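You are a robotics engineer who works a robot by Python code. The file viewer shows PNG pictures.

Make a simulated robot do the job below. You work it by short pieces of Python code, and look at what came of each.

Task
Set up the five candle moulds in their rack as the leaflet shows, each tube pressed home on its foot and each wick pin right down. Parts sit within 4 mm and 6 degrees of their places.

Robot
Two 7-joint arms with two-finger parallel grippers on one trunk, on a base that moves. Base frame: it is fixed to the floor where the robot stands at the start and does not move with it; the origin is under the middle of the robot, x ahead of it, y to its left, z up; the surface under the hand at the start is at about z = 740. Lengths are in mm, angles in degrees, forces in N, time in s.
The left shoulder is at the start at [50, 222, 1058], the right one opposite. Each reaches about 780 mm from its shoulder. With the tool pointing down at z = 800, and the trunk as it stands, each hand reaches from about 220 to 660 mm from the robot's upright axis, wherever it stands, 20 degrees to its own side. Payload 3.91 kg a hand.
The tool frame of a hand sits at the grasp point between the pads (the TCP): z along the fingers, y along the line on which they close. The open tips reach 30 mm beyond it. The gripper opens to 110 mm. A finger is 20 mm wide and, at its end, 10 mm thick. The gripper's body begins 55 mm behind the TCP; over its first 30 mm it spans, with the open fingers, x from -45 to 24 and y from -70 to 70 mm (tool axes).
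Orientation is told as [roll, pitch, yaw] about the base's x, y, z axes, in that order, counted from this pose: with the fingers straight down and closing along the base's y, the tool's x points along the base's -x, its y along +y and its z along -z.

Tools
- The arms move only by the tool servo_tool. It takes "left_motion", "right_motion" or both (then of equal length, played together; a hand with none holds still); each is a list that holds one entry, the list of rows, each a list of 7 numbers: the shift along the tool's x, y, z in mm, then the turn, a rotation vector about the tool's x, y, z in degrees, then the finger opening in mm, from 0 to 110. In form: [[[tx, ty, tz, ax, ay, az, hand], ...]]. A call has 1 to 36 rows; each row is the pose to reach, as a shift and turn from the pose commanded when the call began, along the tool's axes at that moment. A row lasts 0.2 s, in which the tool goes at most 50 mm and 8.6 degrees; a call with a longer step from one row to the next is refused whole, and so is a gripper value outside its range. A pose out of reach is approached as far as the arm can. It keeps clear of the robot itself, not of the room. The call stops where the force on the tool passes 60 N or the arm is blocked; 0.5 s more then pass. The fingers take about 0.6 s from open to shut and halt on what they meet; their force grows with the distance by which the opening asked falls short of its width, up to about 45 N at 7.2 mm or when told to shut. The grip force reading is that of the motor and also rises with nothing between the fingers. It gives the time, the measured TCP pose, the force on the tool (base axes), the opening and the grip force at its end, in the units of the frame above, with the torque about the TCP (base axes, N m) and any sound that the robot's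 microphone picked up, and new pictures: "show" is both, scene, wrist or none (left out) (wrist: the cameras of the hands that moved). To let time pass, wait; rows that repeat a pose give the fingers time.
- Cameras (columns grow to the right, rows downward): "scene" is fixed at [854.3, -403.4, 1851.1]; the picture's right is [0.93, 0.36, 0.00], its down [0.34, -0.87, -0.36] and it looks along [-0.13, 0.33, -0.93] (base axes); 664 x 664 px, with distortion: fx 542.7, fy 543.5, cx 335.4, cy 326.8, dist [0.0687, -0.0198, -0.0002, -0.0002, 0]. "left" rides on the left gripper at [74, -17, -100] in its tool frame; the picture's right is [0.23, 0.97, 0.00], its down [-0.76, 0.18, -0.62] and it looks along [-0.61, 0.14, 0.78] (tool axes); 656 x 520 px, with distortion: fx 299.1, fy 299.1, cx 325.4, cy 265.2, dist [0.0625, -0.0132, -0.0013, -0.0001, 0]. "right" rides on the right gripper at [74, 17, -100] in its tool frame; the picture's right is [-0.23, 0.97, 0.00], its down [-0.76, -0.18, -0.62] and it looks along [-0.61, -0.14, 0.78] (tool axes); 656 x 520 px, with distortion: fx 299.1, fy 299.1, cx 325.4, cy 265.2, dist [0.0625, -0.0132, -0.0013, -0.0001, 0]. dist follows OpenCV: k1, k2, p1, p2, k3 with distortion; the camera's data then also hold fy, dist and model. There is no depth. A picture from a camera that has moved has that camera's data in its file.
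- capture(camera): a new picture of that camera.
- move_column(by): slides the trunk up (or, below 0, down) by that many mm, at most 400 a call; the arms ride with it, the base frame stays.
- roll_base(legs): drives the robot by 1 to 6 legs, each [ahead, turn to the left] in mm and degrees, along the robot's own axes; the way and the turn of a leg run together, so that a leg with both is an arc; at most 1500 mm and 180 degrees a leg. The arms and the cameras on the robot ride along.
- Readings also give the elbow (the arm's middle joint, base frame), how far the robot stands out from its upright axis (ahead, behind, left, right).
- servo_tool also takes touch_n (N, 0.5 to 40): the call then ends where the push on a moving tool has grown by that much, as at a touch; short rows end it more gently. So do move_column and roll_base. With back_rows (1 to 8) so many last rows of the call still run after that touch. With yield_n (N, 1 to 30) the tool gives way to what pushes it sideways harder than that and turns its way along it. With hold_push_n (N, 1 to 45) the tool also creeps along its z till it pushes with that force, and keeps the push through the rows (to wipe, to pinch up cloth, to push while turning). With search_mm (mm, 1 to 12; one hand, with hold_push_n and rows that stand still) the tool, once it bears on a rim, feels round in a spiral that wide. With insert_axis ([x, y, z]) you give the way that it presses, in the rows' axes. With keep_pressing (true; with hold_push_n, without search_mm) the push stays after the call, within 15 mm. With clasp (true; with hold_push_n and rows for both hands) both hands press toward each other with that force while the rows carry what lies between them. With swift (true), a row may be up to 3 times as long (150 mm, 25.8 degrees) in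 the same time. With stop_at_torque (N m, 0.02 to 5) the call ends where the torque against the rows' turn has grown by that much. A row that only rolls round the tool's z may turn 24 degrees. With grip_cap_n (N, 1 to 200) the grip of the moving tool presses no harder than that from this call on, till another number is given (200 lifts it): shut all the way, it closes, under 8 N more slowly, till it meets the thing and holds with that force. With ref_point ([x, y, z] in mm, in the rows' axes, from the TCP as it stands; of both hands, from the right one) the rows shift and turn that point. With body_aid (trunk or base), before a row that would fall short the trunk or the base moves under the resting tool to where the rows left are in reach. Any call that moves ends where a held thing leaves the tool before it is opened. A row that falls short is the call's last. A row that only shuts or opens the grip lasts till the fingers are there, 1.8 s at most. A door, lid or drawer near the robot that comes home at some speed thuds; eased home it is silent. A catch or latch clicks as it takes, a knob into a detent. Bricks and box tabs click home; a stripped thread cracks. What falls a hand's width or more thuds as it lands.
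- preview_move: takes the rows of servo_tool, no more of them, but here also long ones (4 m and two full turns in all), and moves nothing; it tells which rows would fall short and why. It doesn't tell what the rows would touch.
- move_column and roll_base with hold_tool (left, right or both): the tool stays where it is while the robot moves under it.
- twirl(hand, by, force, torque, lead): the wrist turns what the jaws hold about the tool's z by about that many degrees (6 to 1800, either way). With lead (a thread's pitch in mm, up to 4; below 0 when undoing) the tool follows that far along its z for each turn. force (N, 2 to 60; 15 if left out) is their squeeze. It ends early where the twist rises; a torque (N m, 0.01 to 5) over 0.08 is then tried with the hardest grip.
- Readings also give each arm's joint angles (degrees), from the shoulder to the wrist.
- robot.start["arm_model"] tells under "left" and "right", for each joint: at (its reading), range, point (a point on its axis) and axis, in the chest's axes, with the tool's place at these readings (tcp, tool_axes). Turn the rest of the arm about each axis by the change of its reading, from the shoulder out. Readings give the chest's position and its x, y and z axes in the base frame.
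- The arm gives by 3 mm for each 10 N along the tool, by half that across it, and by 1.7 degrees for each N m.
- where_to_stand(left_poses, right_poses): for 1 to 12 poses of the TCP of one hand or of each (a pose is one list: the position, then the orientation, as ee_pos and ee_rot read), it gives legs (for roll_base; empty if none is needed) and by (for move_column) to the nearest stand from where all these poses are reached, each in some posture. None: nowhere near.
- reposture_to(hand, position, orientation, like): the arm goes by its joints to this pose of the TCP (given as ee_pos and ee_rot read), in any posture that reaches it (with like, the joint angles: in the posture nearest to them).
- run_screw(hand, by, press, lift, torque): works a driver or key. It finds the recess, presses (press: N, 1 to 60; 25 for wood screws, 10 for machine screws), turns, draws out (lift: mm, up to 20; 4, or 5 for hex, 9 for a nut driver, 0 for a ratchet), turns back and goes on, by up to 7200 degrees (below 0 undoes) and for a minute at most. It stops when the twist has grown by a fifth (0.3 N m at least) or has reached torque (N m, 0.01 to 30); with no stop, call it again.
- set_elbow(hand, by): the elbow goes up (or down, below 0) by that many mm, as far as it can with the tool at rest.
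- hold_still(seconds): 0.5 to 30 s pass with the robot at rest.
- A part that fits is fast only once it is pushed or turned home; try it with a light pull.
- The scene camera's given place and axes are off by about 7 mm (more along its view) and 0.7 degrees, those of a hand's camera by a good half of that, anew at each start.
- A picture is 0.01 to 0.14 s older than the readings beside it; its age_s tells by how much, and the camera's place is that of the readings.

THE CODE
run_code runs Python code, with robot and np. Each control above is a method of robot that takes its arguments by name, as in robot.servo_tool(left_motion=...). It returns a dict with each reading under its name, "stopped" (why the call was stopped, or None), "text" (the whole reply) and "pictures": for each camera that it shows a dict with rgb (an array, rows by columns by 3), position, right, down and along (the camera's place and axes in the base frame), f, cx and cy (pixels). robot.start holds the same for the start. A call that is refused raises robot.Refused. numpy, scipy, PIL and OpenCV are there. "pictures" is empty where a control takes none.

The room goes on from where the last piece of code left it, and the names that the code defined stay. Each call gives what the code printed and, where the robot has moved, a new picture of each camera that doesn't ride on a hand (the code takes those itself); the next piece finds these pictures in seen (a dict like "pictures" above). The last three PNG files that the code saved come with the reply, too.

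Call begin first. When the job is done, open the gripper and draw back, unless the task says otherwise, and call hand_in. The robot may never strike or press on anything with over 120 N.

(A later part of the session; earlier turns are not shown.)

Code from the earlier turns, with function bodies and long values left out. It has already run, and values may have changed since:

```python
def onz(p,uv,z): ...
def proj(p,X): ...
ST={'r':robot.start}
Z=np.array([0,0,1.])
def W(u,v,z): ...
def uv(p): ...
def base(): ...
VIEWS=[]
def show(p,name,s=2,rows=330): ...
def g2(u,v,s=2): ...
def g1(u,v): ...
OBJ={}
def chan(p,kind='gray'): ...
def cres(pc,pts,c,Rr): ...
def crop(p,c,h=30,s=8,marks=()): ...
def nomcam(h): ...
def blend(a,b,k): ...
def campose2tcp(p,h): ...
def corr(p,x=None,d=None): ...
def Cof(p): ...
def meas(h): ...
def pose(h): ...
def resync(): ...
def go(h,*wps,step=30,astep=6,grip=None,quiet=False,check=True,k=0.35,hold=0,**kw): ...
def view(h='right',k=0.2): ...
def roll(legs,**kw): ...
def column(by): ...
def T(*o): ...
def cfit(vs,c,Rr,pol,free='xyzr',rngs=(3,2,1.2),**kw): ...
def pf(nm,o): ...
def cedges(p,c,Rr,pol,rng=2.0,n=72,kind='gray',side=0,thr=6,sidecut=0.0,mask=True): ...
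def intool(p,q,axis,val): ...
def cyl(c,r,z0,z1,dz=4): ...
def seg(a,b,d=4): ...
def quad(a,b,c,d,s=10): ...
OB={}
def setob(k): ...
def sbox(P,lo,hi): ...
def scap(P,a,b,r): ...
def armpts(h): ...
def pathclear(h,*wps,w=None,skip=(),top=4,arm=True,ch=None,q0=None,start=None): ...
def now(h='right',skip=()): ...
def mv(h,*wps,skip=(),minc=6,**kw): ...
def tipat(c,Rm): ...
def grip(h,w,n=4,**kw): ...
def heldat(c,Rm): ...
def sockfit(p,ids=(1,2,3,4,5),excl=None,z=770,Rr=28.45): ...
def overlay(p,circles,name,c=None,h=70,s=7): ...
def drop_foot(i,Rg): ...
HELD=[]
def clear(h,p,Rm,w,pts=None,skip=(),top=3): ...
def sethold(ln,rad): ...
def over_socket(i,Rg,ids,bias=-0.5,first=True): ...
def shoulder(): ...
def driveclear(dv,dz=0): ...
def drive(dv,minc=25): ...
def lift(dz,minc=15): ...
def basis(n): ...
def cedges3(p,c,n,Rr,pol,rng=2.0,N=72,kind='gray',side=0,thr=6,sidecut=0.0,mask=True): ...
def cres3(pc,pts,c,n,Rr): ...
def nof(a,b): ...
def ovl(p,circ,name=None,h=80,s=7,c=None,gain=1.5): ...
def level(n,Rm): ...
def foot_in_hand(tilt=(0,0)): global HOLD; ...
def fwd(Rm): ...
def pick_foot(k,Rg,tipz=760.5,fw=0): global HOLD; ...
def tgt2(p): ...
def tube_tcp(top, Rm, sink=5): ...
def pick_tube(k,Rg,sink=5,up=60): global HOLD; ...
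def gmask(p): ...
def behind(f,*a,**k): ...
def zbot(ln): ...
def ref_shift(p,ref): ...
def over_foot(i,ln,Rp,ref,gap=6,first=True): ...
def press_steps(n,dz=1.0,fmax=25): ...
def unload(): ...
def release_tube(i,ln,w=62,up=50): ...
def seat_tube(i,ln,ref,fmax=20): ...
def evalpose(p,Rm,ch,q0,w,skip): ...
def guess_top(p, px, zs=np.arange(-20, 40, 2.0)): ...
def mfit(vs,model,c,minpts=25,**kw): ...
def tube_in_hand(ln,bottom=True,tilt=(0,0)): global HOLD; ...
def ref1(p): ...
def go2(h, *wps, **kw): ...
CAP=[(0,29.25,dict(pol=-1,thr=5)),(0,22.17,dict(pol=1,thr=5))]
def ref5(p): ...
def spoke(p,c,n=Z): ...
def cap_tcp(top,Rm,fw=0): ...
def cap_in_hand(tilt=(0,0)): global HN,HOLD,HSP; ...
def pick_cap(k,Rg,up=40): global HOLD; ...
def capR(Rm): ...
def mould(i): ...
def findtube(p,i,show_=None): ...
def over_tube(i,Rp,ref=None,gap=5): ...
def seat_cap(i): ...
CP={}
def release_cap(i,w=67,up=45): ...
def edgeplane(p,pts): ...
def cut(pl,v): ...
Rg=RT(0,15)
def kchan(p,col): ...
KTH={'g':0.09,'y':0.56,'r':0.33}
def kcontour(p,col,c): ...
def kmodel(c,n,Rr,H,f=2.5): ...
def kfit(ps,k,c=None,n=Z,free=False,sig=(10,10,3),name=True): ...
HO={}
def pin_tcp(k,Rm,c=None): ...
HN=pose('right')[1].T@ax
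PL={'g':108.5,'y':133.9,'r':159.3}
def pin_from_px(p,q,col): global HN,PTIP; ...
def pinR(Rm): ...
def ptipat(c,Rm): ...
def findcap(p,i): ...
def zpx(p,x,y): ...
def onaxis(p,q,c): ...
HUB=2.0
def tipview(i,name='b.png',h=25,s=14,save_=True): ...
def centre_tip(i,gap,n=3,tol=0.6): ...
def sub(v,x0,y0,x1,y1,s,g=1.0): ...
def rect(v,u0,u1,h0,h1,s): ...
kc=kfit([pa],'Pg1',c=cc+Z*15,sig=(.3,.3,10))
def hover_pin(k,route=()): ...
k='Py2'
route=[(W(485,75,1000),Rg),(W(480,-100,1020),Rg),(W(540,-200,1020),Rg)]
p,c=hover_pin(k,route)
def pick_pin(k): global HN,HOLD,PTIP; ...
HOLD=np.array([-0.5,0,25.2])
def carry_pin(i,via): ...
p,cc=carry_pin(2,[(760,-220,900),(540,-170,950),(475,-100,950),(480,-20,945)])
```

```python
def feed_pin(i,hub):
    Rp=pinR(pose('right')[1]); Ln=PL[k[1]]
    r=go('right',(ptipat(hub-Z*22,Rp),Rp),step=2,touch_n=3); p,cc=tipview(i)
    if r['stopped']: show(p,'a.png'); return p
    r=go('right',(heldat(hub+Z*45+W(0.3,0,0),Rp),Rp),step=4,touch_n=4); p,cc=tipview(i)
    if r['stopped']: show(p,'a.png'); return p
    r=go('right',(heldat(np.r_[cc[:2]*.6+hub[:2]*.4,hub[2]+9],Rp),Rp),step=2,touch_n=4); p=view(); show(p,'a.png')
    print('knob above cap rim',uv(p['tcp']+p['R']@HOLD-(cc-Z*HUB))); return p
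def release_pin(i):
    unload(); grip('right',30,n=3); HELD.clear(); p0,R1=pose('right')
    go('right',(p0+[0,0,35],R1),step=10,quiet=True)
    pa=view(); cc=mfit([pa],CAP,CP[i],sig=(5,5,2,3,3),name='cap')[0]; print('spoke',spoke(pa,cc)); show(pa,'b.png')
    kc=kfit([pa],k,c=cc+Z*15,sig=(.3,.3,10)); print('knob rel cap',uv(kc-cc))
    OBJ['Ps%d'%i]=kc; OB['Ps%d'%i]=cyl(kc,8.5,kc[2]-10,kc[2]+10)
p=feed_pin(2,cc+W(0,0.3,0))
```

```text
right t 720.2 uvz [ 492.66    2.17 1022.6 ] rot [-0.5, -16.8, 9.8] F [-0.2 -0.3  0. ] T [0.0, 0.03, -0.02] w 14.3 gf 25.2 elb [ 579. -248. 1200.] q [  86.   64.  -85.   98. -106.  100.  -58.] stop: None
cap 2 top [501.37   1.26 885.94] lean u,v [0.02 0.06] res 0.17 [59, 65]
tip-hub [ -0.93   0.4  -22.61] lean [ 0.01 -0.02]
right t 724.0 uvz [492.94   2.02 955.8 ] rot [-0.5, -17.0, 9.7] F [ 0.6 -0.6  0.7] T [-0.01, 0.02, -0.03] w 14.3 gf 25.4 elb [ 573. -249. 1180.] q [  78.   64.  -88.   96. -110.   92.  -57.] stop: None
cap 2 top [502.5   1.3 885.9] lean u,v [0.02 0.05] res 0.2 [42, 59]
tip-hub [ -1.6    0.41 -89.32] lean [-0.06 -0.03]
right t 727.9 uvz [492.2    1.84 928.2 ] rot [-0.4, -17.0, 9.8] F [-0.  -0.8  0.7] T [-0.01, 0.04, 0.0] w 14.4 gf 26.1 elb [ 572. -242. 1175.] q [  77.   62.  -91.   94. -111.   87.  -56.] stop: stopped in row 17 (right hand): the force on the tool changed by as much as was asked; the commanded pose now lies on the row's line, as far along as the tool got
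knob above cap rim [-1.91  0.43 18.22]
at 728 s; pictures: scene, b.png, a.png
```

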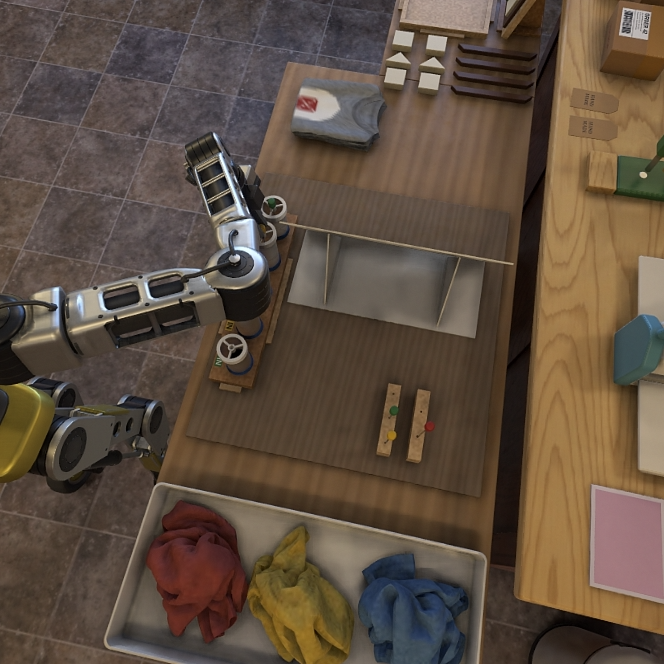

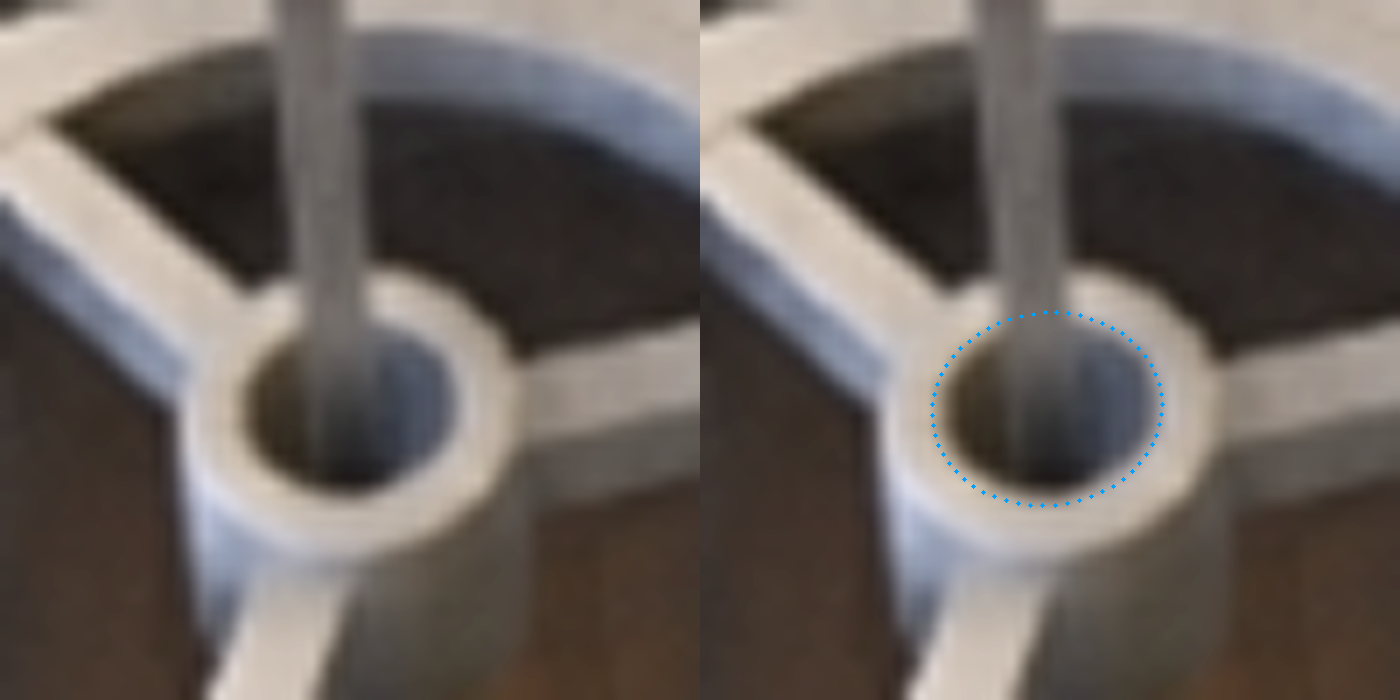

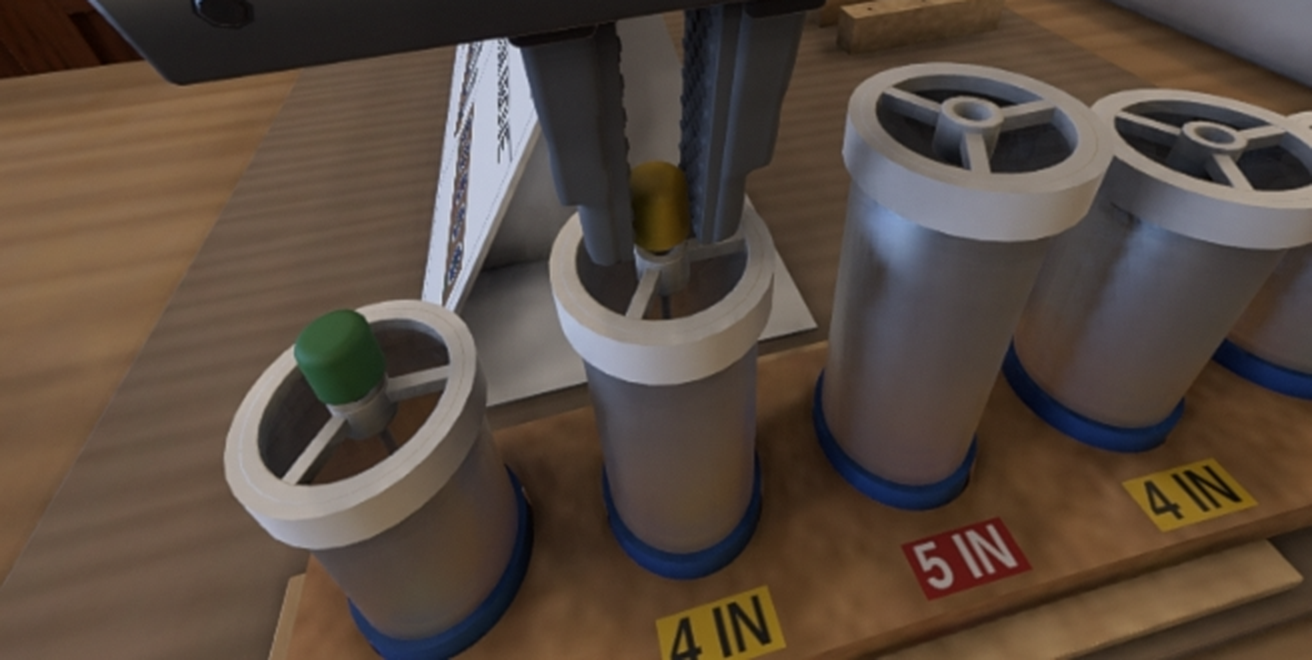

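```python
press_steps(8,1.3,9); release_pin(2)
```

```text
0 z 928.1 F [-0.   0.4  2.4] None []
1 z 926.8 F [-0.1 -0.9  4.6] None []
2 z 926.7 F [-0.5 -0.1  5.9] None []
3 z 926.6 F [-0.4 -2.1 10.3] None []
unload F [-1.2 -0.7  4.8]
unload F [1.2 0.8 2.7]
right t 733.4 uvz [492.39   0.59 926.5 ] rot [-0.5, -17.2, 9.7] F [-0.4 -0.5 -0.4] T [0.03, 0.0, 0.02] w 30.6 gf 0.0 elb [ 570. -245. 1172.] q [  77.   62.  -91.   94. -111.   87.  -56.] stop: None
cap top [501.26   0.99 886.3 ] lean u,v [0.17 0.27] res 0.19 [55, 62]
spoke 28.697578836582867
Py2 [501.79   0.9  900.29] [] res 0.51
knob rel cap [ 0.54 -0.08 13.99]
at 735 s; pictures: scene, b.png
```

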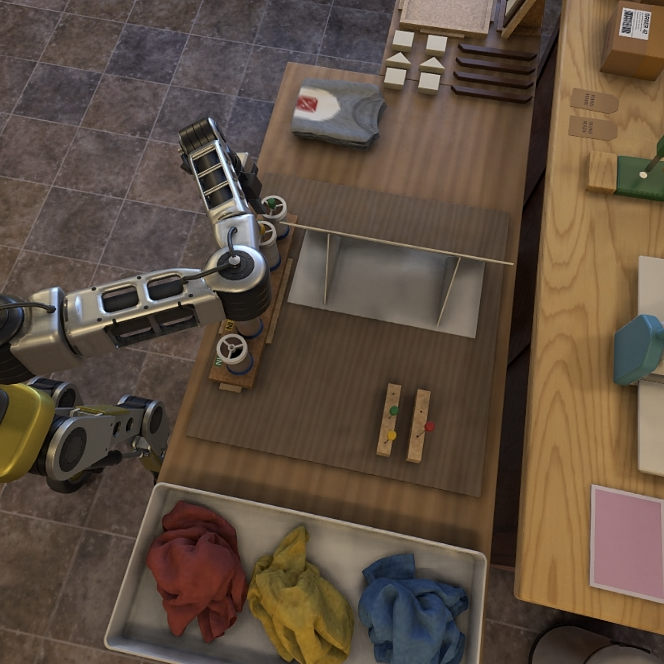

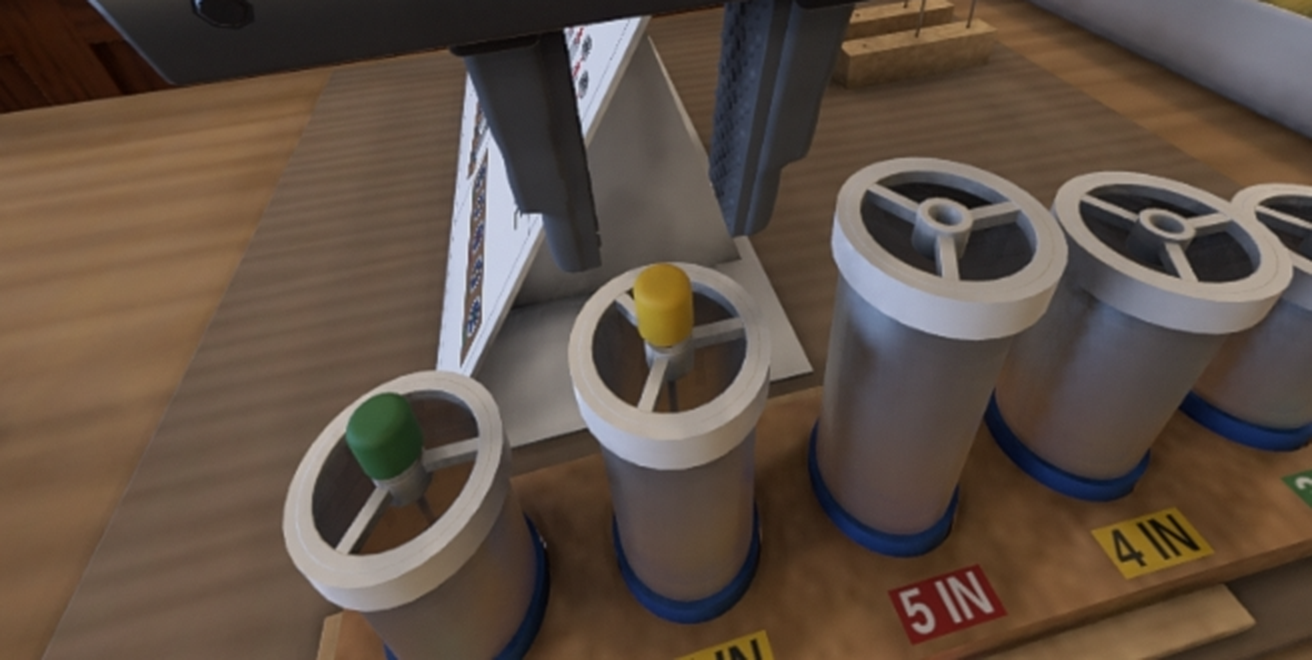

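```python
k='Pr'; OBJ[k]=W(894.2,-327,908.6); setob(k)
route=[(W(485,-5,1010),Rg),(W(480,-100,1020),Rg),(W(540,-200,1020),Rg)]
p,c=hover_pin(k,route)
```

```text
clear [(34, 'Ps2', 'tip', '1/42'), (39, 'Ws3', 'tip', '1/42'), (47, 'Ts3', 'tip', '1/42'), (52, 'board', 'bump', '1/42')]  ('elb', array([ 606., -471., 1215.]))
clear [(55, 'Py1', 'tip', '6/6'), (68, 'Py1', 'finger', '6/6'), (73, 'Pg2', 'tip', '6/6'), (90, 'Pg2', 'finger', '6/6')]  ('elb', array([ 604., -477., 1209.]))
Pr [ 894.77 -327.38  909.97] [] res 0.98
Pr [ 895.09 -327.65  908.6 ] [] res 1.29
at 743 s; pictures: scene, a.png, b.png
```

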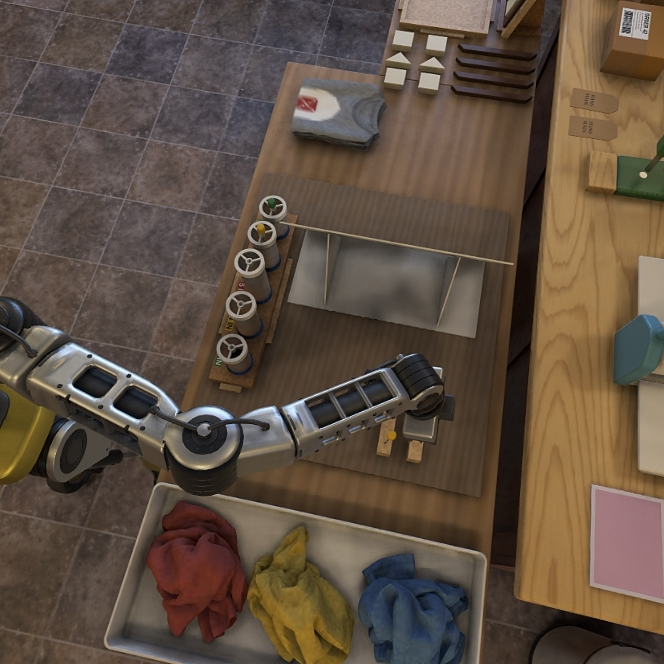

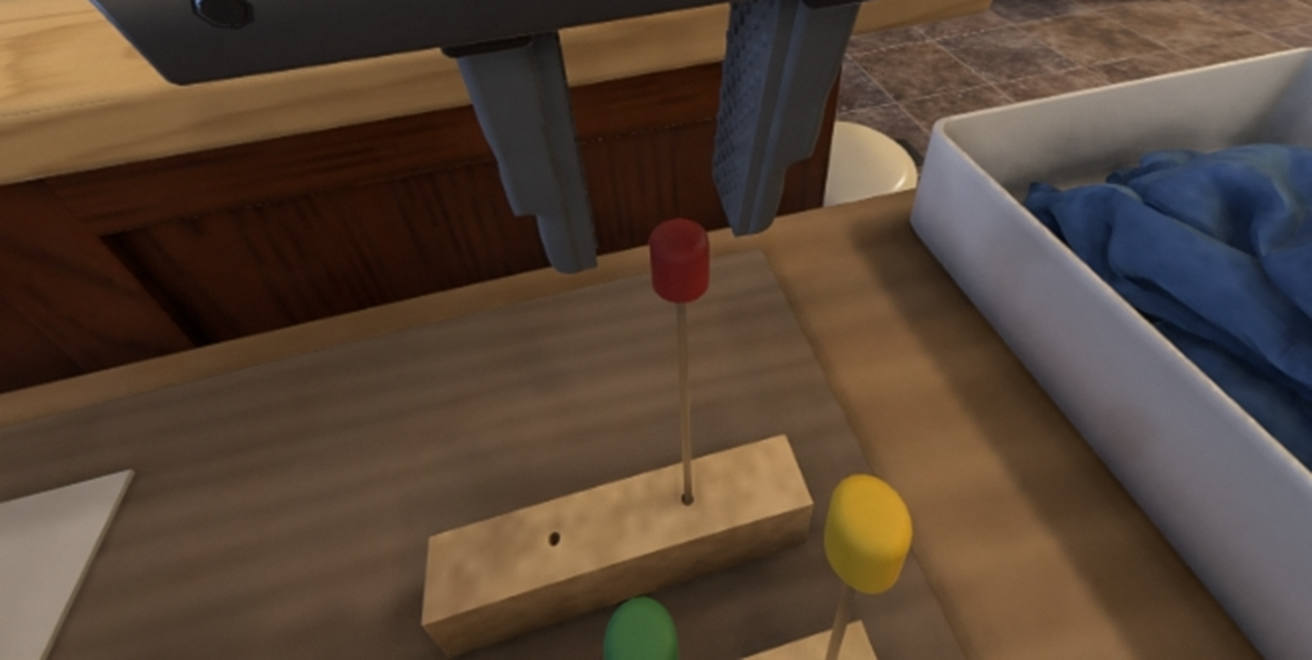

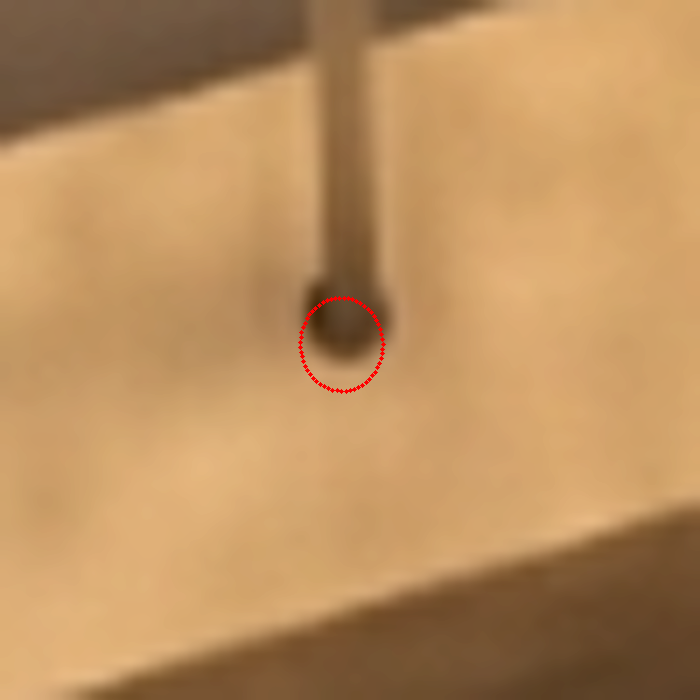

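```python
def kchan(p,col):
    a=np.asarray(p['rgb']).astype(float); r,g,b=a[...,0],a[...,1],a[...,2]; s=r+g+b+15
    return {'g':(g-r)/s,'y':(r+g-2*b)/s,'r':(r-2*g+b)/s}[col]
KTH['r']=0.36
c=kfit([p],k,sig=(10,10,.05)); print(uv(onz(corr(p),g2(680,260),908.6)))
HO[k]=onz(corr(p),zpx(p,347,314),783.5); OBJ[k]=c; print(uv(HO[k]))
p=pick_pin(k); show(VIEWS[-2],'c.png')
```

```text
Pr [ 894.64 -327.23  908.59] [] res 1.62
[ 895.34 -327.51  908.6 ]
[ 890.24 -323.15  783.5 ]
clear [(46, 'Py1', 'tip', '2/2'), (50, 'Py1', 'finger', '2/2'), (58, 'Pg2', 'tip', '2/2'), (71, 'Pg2', 'finger', '2/2')]  ('elb', array([ 607., -472., 1203.]))
right t 744.4 uvz [ 886.57 -322.27  931.9 ] rot [0.0, -14.8, 9.6] F [0.  0.8 0.3] T [-0.01, 0.04, 0.01] w 32.0 gf 0.1 elb [ 606. -472. 1206.] q [  85.  108. -109.   57.  -86.   60. -139.] stop: None
Pr [ 894.83 -328.07  908.58] [] res 1.71
knob in tool [-0.7 -5.2 25.7] hole [ 35.7  -1.1 145.4]
right t 747.0 uvz [ 887.44 -324.34  932.4 ] rot [0.0, -14.9, 9.6] F [-0.   0.4 -0.3] T [0.0, 0.0, 0.02] w 14.9 gf 9.2 elb [ 606. -472. 1206.] q [  85.  108. -109.   57.  -86.   60. -139.] stop: None
right t 747.5 uvz [ 887.44 -324.34  932.4 ] rot [0.0, -14.9, 9.6] F [0.  0.  0.7] T [-0.01, 0.01, -0.01] w 14.2 gf 25.1 elb [ 606. -472. 1206.] q [  85.  108. -109.   57.  -86.   60. -139.] stop: None
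axis [ 3.52  0.01 99.94]
right t 749.3 uvz [ 888.18 -324.16  953.  ] rot [0.1, -14.9, 9.6] F [0.8 0.6 0.1] T [0.0, 0.0, 0.07] w 14.2 gf 24.9 elb [ 605. -475. 1208.] q [  83.  110. -104.   58.  -87.   63. -139.] stop: None
right t 751.5 uvz [ 889.95 -323.85  977.8 ] rot [0.0, -14.8, 9.6] F [-0.2  0.7  0.5] T [0.01, -0.01, -0.02] w 14.2 gf 25.1 elb [ 601. -483. 1213.] q [  82.  111.  -97.   59.  -89.   67. -140.] stop: None
at 752 s; pictures: scene, a.png, b.png, c.png
```

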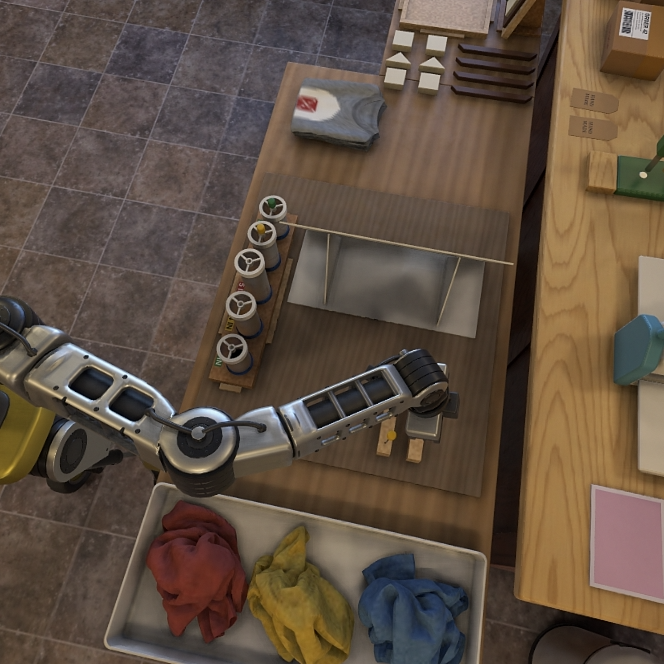

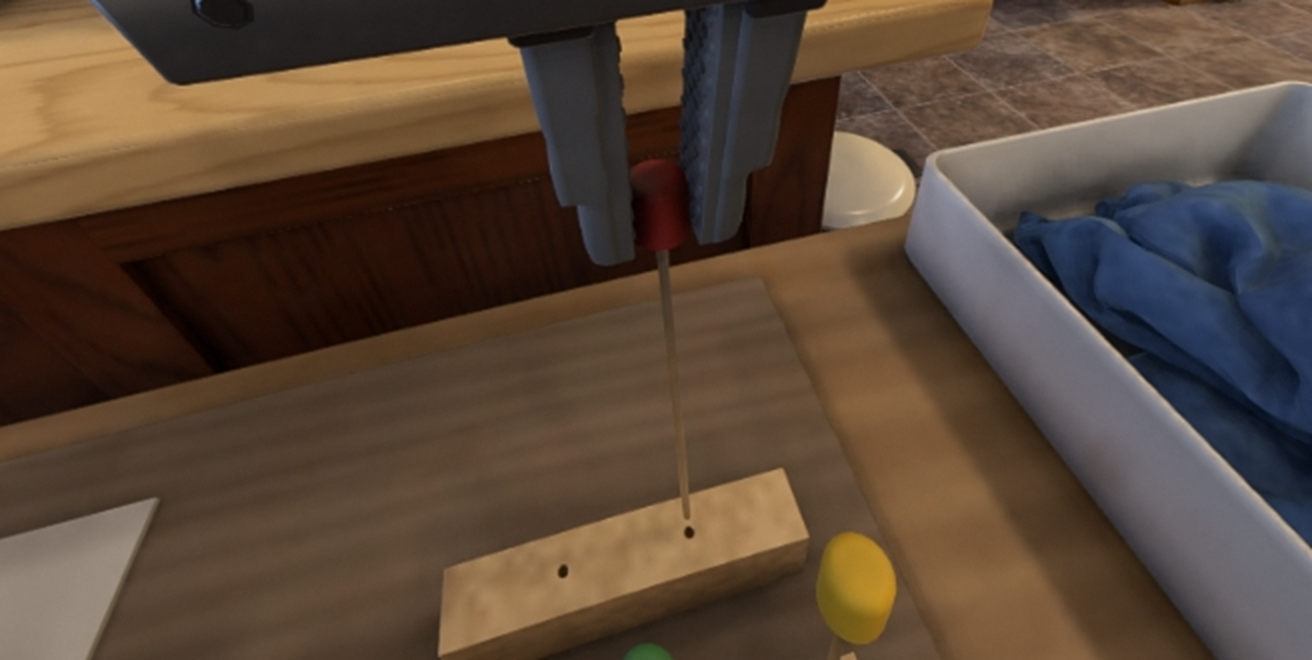

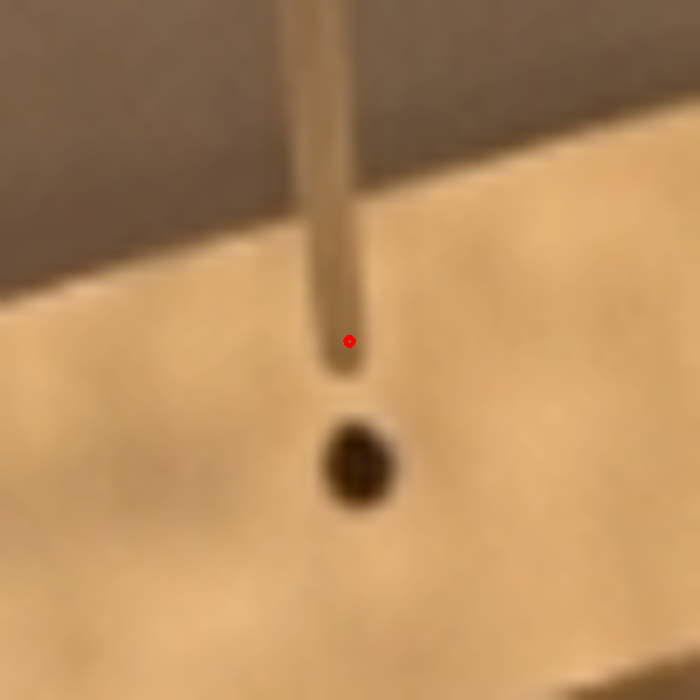

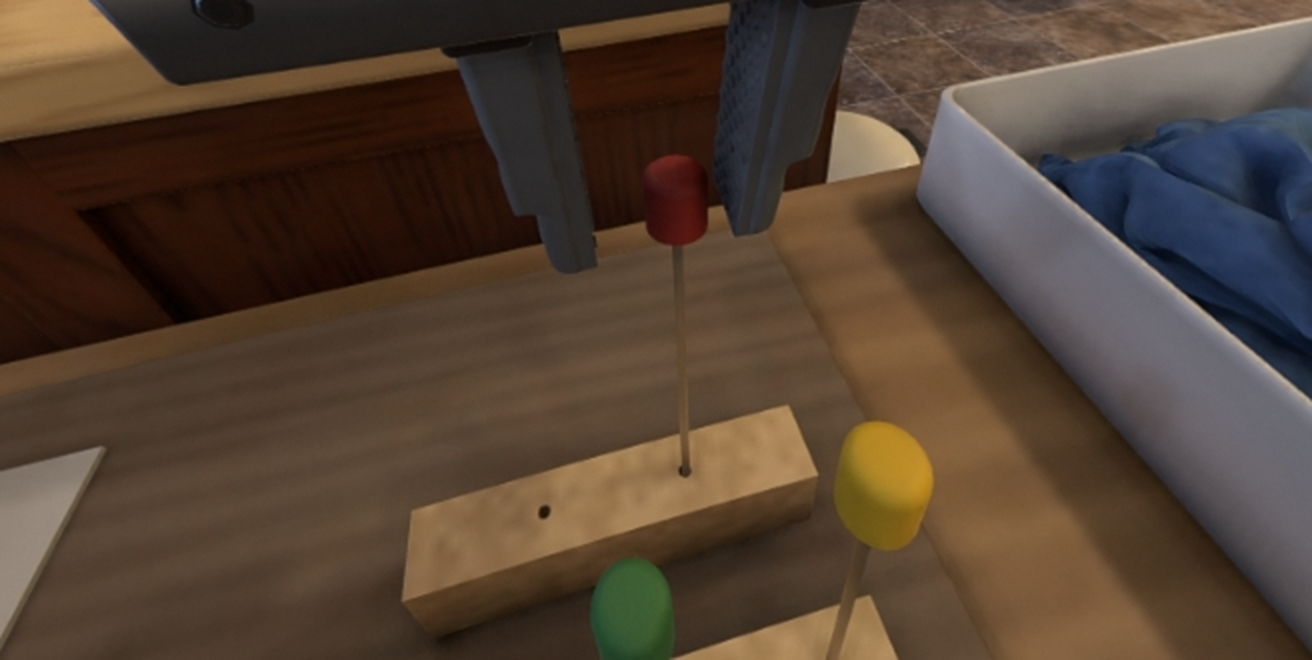

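```python
HOLD=np.array([-0.6,0,25.3]); pin_from_px(p,zpx(p,342,354),'r')
p,cc=carry_pin(3,[(870,-270,890),(760,-215,925),(560,-160,950)])
```

```text
tip in tool [ 46.2   0.6 177.6] lean u,v [ 2.23 -0.2 ] tip [ 890.22 -323.28  795.11]
clear [(23, 'blk2', 'held', '1/40'), (32, 'Ws3', 'held', '38/40'), (38, 'Ts3', 'held', '38/40'), (43, 'Pg2', 'held', '7/40')]  ('elb', array([ 579., -328., 1331.]))
cap 3 top [500.14 -81.01 911.3 ] lean u,v [0.72 0.04] res 0.12 [66, 66]
tip-hub [-0.01  2.41 27.75] lean [-0.01 -0.11]
cap 3 top [500.23 -80.56 911.29] lean u,v [0.1  0.05] res 0.13 [64, 67]
tip-hub [0.28 0.5  6.52] lean [-0.05 -0.07]
at 759 s; pictures: scene, b.png, a.png
```

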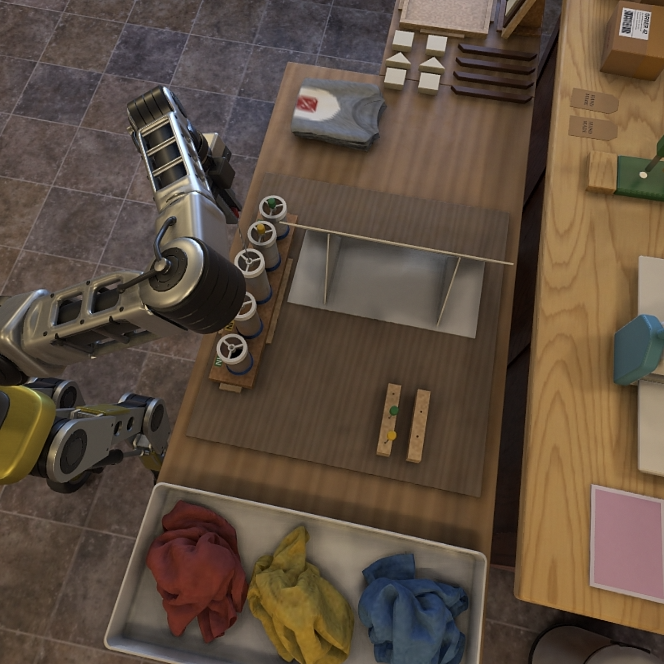

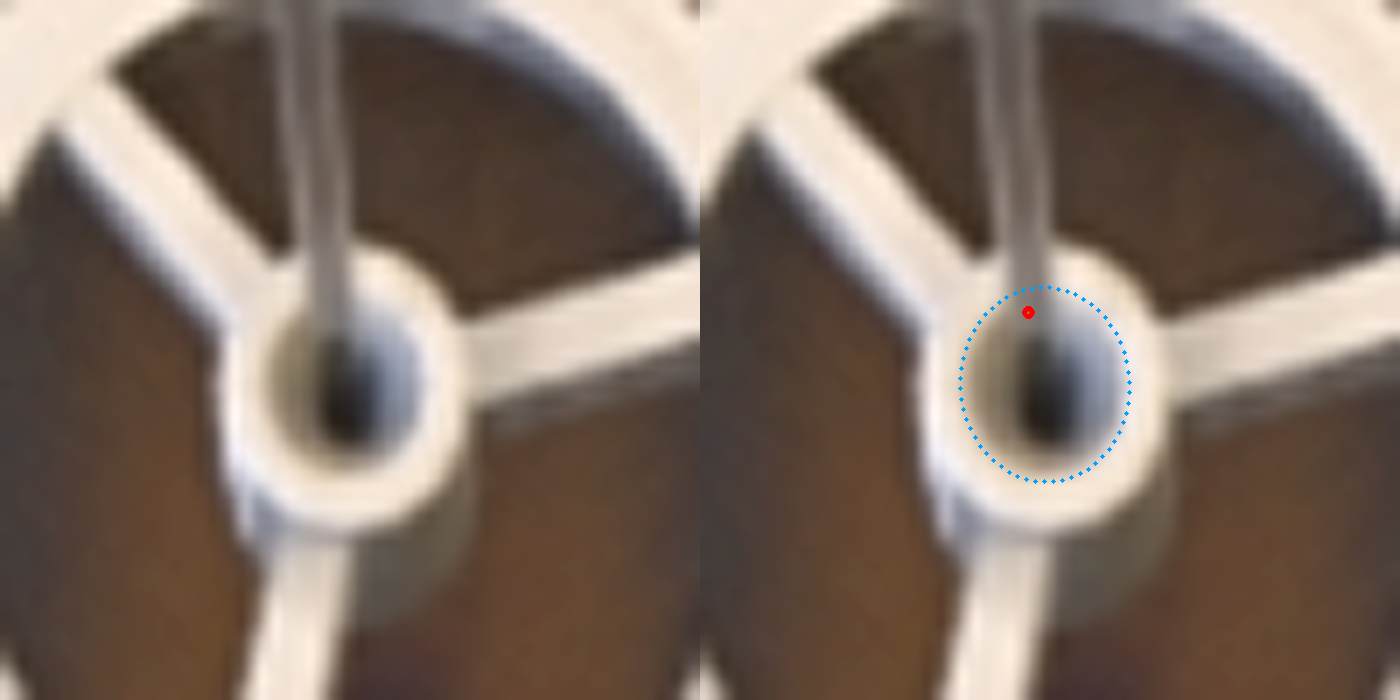

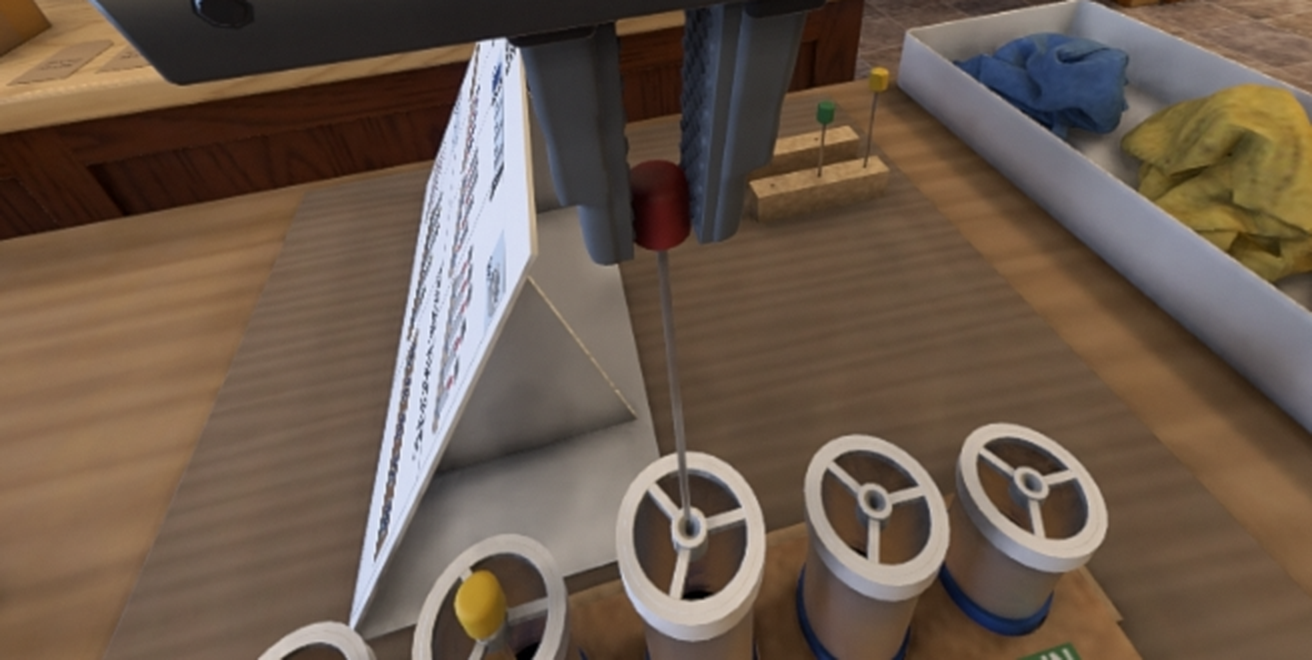

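```python
p=feed_pin(3,cc+W(0.3,0.1,0))
```

```text
right t 762.4 uvz [ 491.71  -79.62 1074.4 ] rot [-0.1, -17.1, 9.6] F [-0.3 -0.2 -0.7] T [0.02, 0.04, 0.0] w 14.2 gf 24.8 elb [ 576. -319. 1330.] q [-23. 118.  20. 117. -84.  84. -53.] stop: None
cap 3 top [501.41 -80.23 911.4 ] lean u,v [0.05 0.05] res 0.14 [62, 65]
tip-hub [ -0.75   0.35 -22.05] lean [-0.01 -0.05]
right t 767.6 uvz [493.23 -81.4  981.6 ] rot [-0.5, -17.1, 9.7] F [-0.2 -0.2  0.1] T [0.02, 0.0, -0.02] w 14.2 gf 24.7 elb [ 573. -289. 1310.] q [-38. 119.  18. 117. -93.  71. -46.] stop: None
cap 3 top [502.05 -80.61 911.48] lean u,v [0.04 0.  ] res 0.18 [46, 61]
tip-hub [  -0.93   -0.54 -114.98] lean [0.01 0.14]
right t 771.9 uvz [492.17 -79.9  950.4 ] rot [-0.4, -17.1, 9.6] F [-0.3 -0.6 -0.5] T [0.03, -0.01, 0.04] w 14.2 gf 25.6 elb [ 572. -271. 1304.] q [-45. 120.  18. 116. -96.  66. -43.] stop: stopped in row 18 (right hand): the force on the tool changed by as much as was asked; the commanded pose now lies on the row's line, as far along as the tool got
knob above cap rim [-1.67  0.63 15.04]
at 772 s; pictures: scene, b.png, a.png
```

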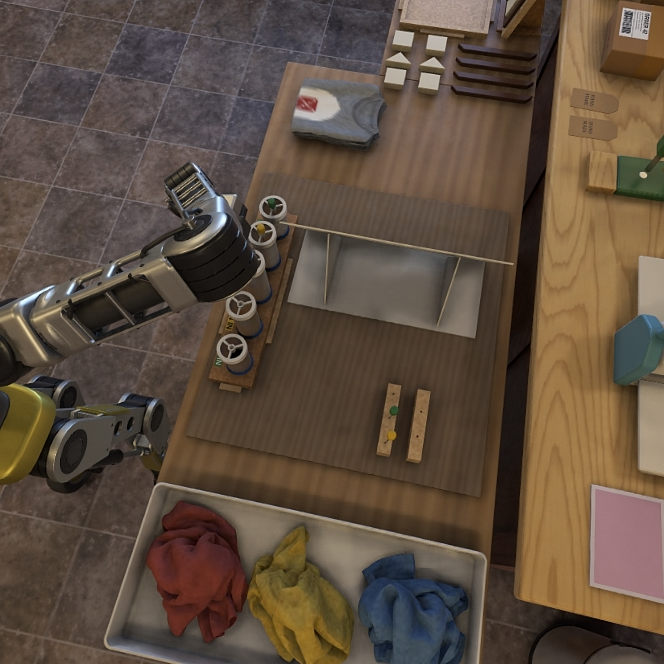

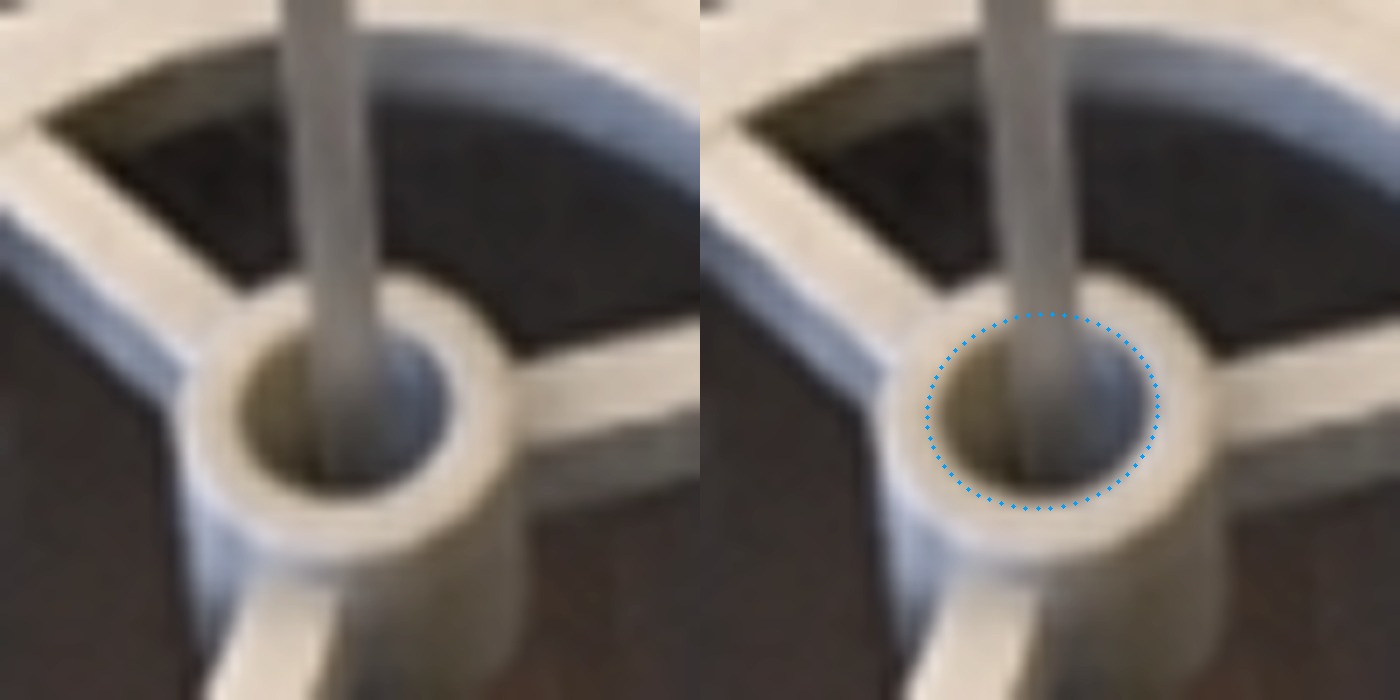

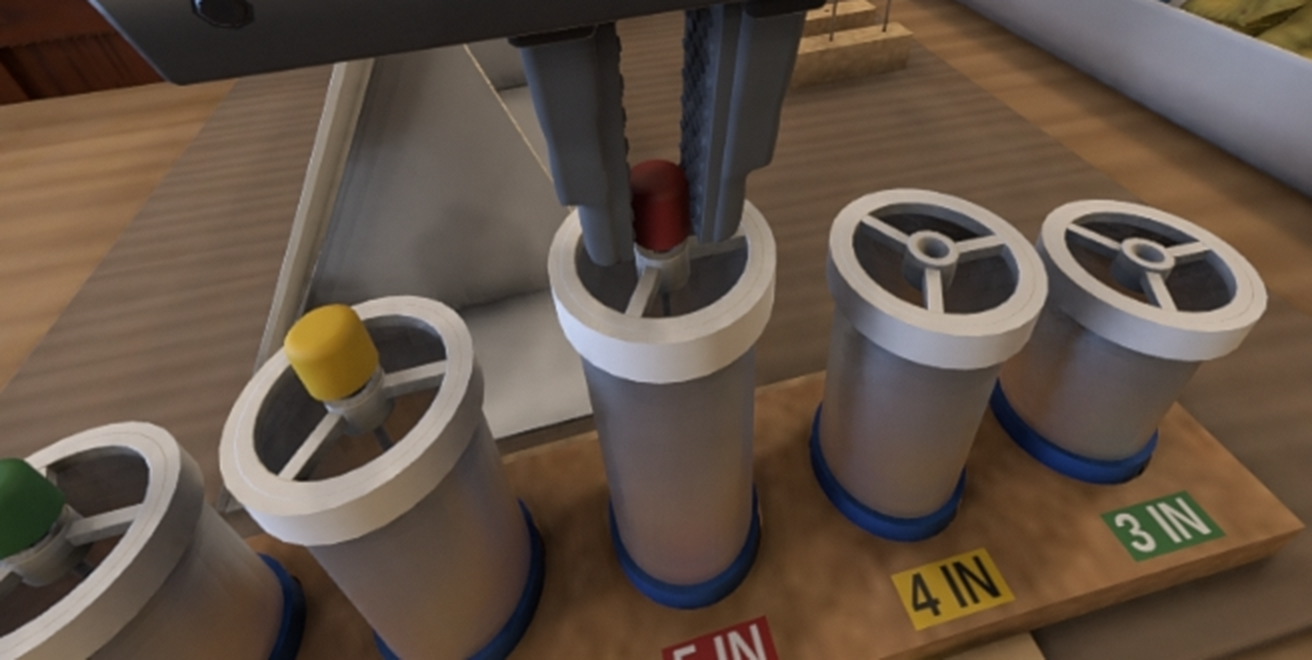

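```python
press_steps(8,1.3,9); release_pin(3)
mv('right',(W(490,-100,1020),Rg),(W(560,-170,1020),Rg),(W(660,-220,1020),Rg),step=20)
print(base())
r=roll([[0,89.8-base()[2]]]) if base()[2]>90.6 else None
drive(-65); print(ST['r']['right_joint angles'])
```

```text
0 z 950.4 F [0.1 0.1 3.6] None []
1 z 950.2 F [-0.4 -0.3  7.8] None []
2 z 950.2 F [-0.2 -0.8  9.1] None []
unload F [-0.4 -0.2  1. ]
unload F [-0.3  0.1  3. ]
unload F [-0.6  0.2  3.3]
unload F [ 0.7 -0.2 -0.3]
right t 778.6 uvz [493.32 -79.69 951.  ] rot [-0.3, -17.1, 9.7] F [-0.2  0.5  0.2] T [-0.01, -0.01, 0.01] w 30.3 gf 0.0 elb [ 572. -272. 1298.] q [-45. 120.  18. 116. -96.  66. -43.] stop: None
cap top [501.59 -79.74 911.49] lean u,v [0.29 0.15] res 0.18 [62, 63]
spoke 30.057402044624943
Pr [513.45 -81.36 902.25] [] res 2.89
knob rel cap [11.85 -1.62 -9.24]
clear [(54, 'Ws3', 'tip', '1/18'), (56, 'Ps3', 'tip', '1/18'), (58, 'board', 'finger', '5/18'), (60, 'Ts3', 'tip', '1/18')]  ('elb', array([ 567., -464., 1351.]))
right t 782.9 uvz [ 659.42 -221.98 1018.4 ] rot [0.0, -14.8, 9.2] F [ 0.5  0.7 -0.2] T [0.04, 0.01, 0.01] w 30.3 gf 0.0 elb [ 569. -465. 1356.] q [ 28. 127. -58. 117. -86.  57. -86.] stop: None
(np.float64(94.2000810588985), np.float64(-445.04198086079134), 90.2)
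drive clear 128 ('board', 'body')
base u,v,head [  96.  -509.9   90. ] chest [  95.75 -512.65 1203.2 ] None [372.0, 293.0, 550.0, 593.0]
   > stops so far: 2
shoulder [ 317.6  -461.99 1203.22]
[28.2, 126.9, -57.6, 116.9, -85.8, 56.7, -85.7]
at 784 s; pictures: scene, b.png
```

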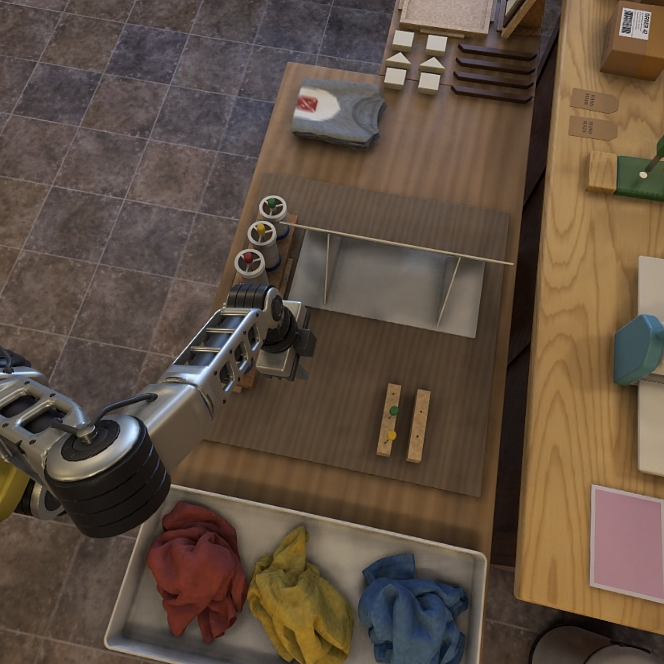

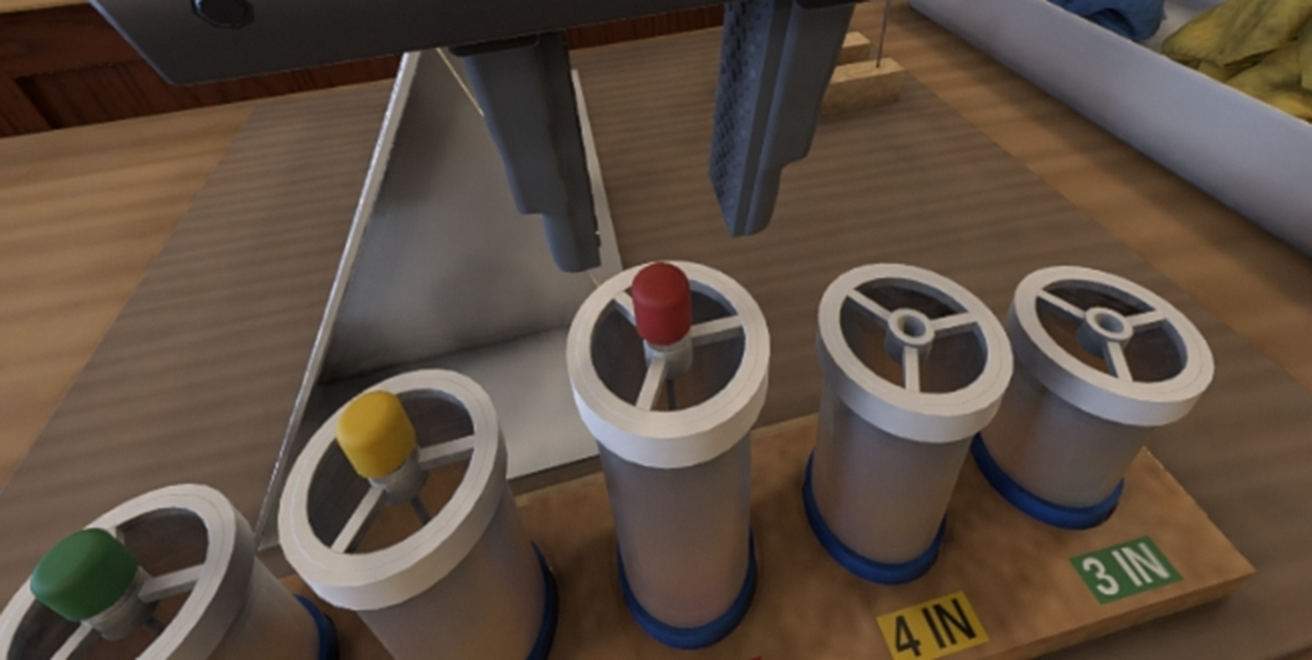

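```python
KTH['r']=0.22; pa=VIEWS[-1]; cc=W(501.59,-79.74,911.49)
kc=kfit([pa],'Pr',c=cc+Z*15,sig=(.3,.3,10)); print(uv(kc-cc))
OBJ['Ps3']=cc+Z*14.5; OB['Ps3']=cyl(OBJ['Ps3'],8.5,915,937)
k='Py1'; OBJ[k][2]=883.2; OBJ[k]=W(833.3,-350.3,883.2)
p,c=hover_pin(k)
```

```text
Pr [501.22 -79.19 926.27] [] res 0.35
[-0.37  0.55 14.78]
clear [(61, 'Py1', 'tip', '11/11'), (82, 'Pg2', 'tip', '11/11'), (87, 'Py1', 'finger', '11/11'), (110, 'Pg2', 'finger', '11/11')]  ('elb', array([ 599., -505., 1293.]))
clear [(34, 'Pg2', 'tip', '6/6'), (59, 'Pg2', 'finger', '6/6'), (115, 'Pg2', 'body', '6/6'), (116, 'blk1', 'tip', '6/6')]  ('elb', array([ 603., -507., 1280.]))
Py1 [ 832.86 -351.17  884.56] [] res 0.31
Py1 [ 834.   -351.48  883.2 ] [] res 0.34
at 789 s; pictures: scene, a.png, b.png
```

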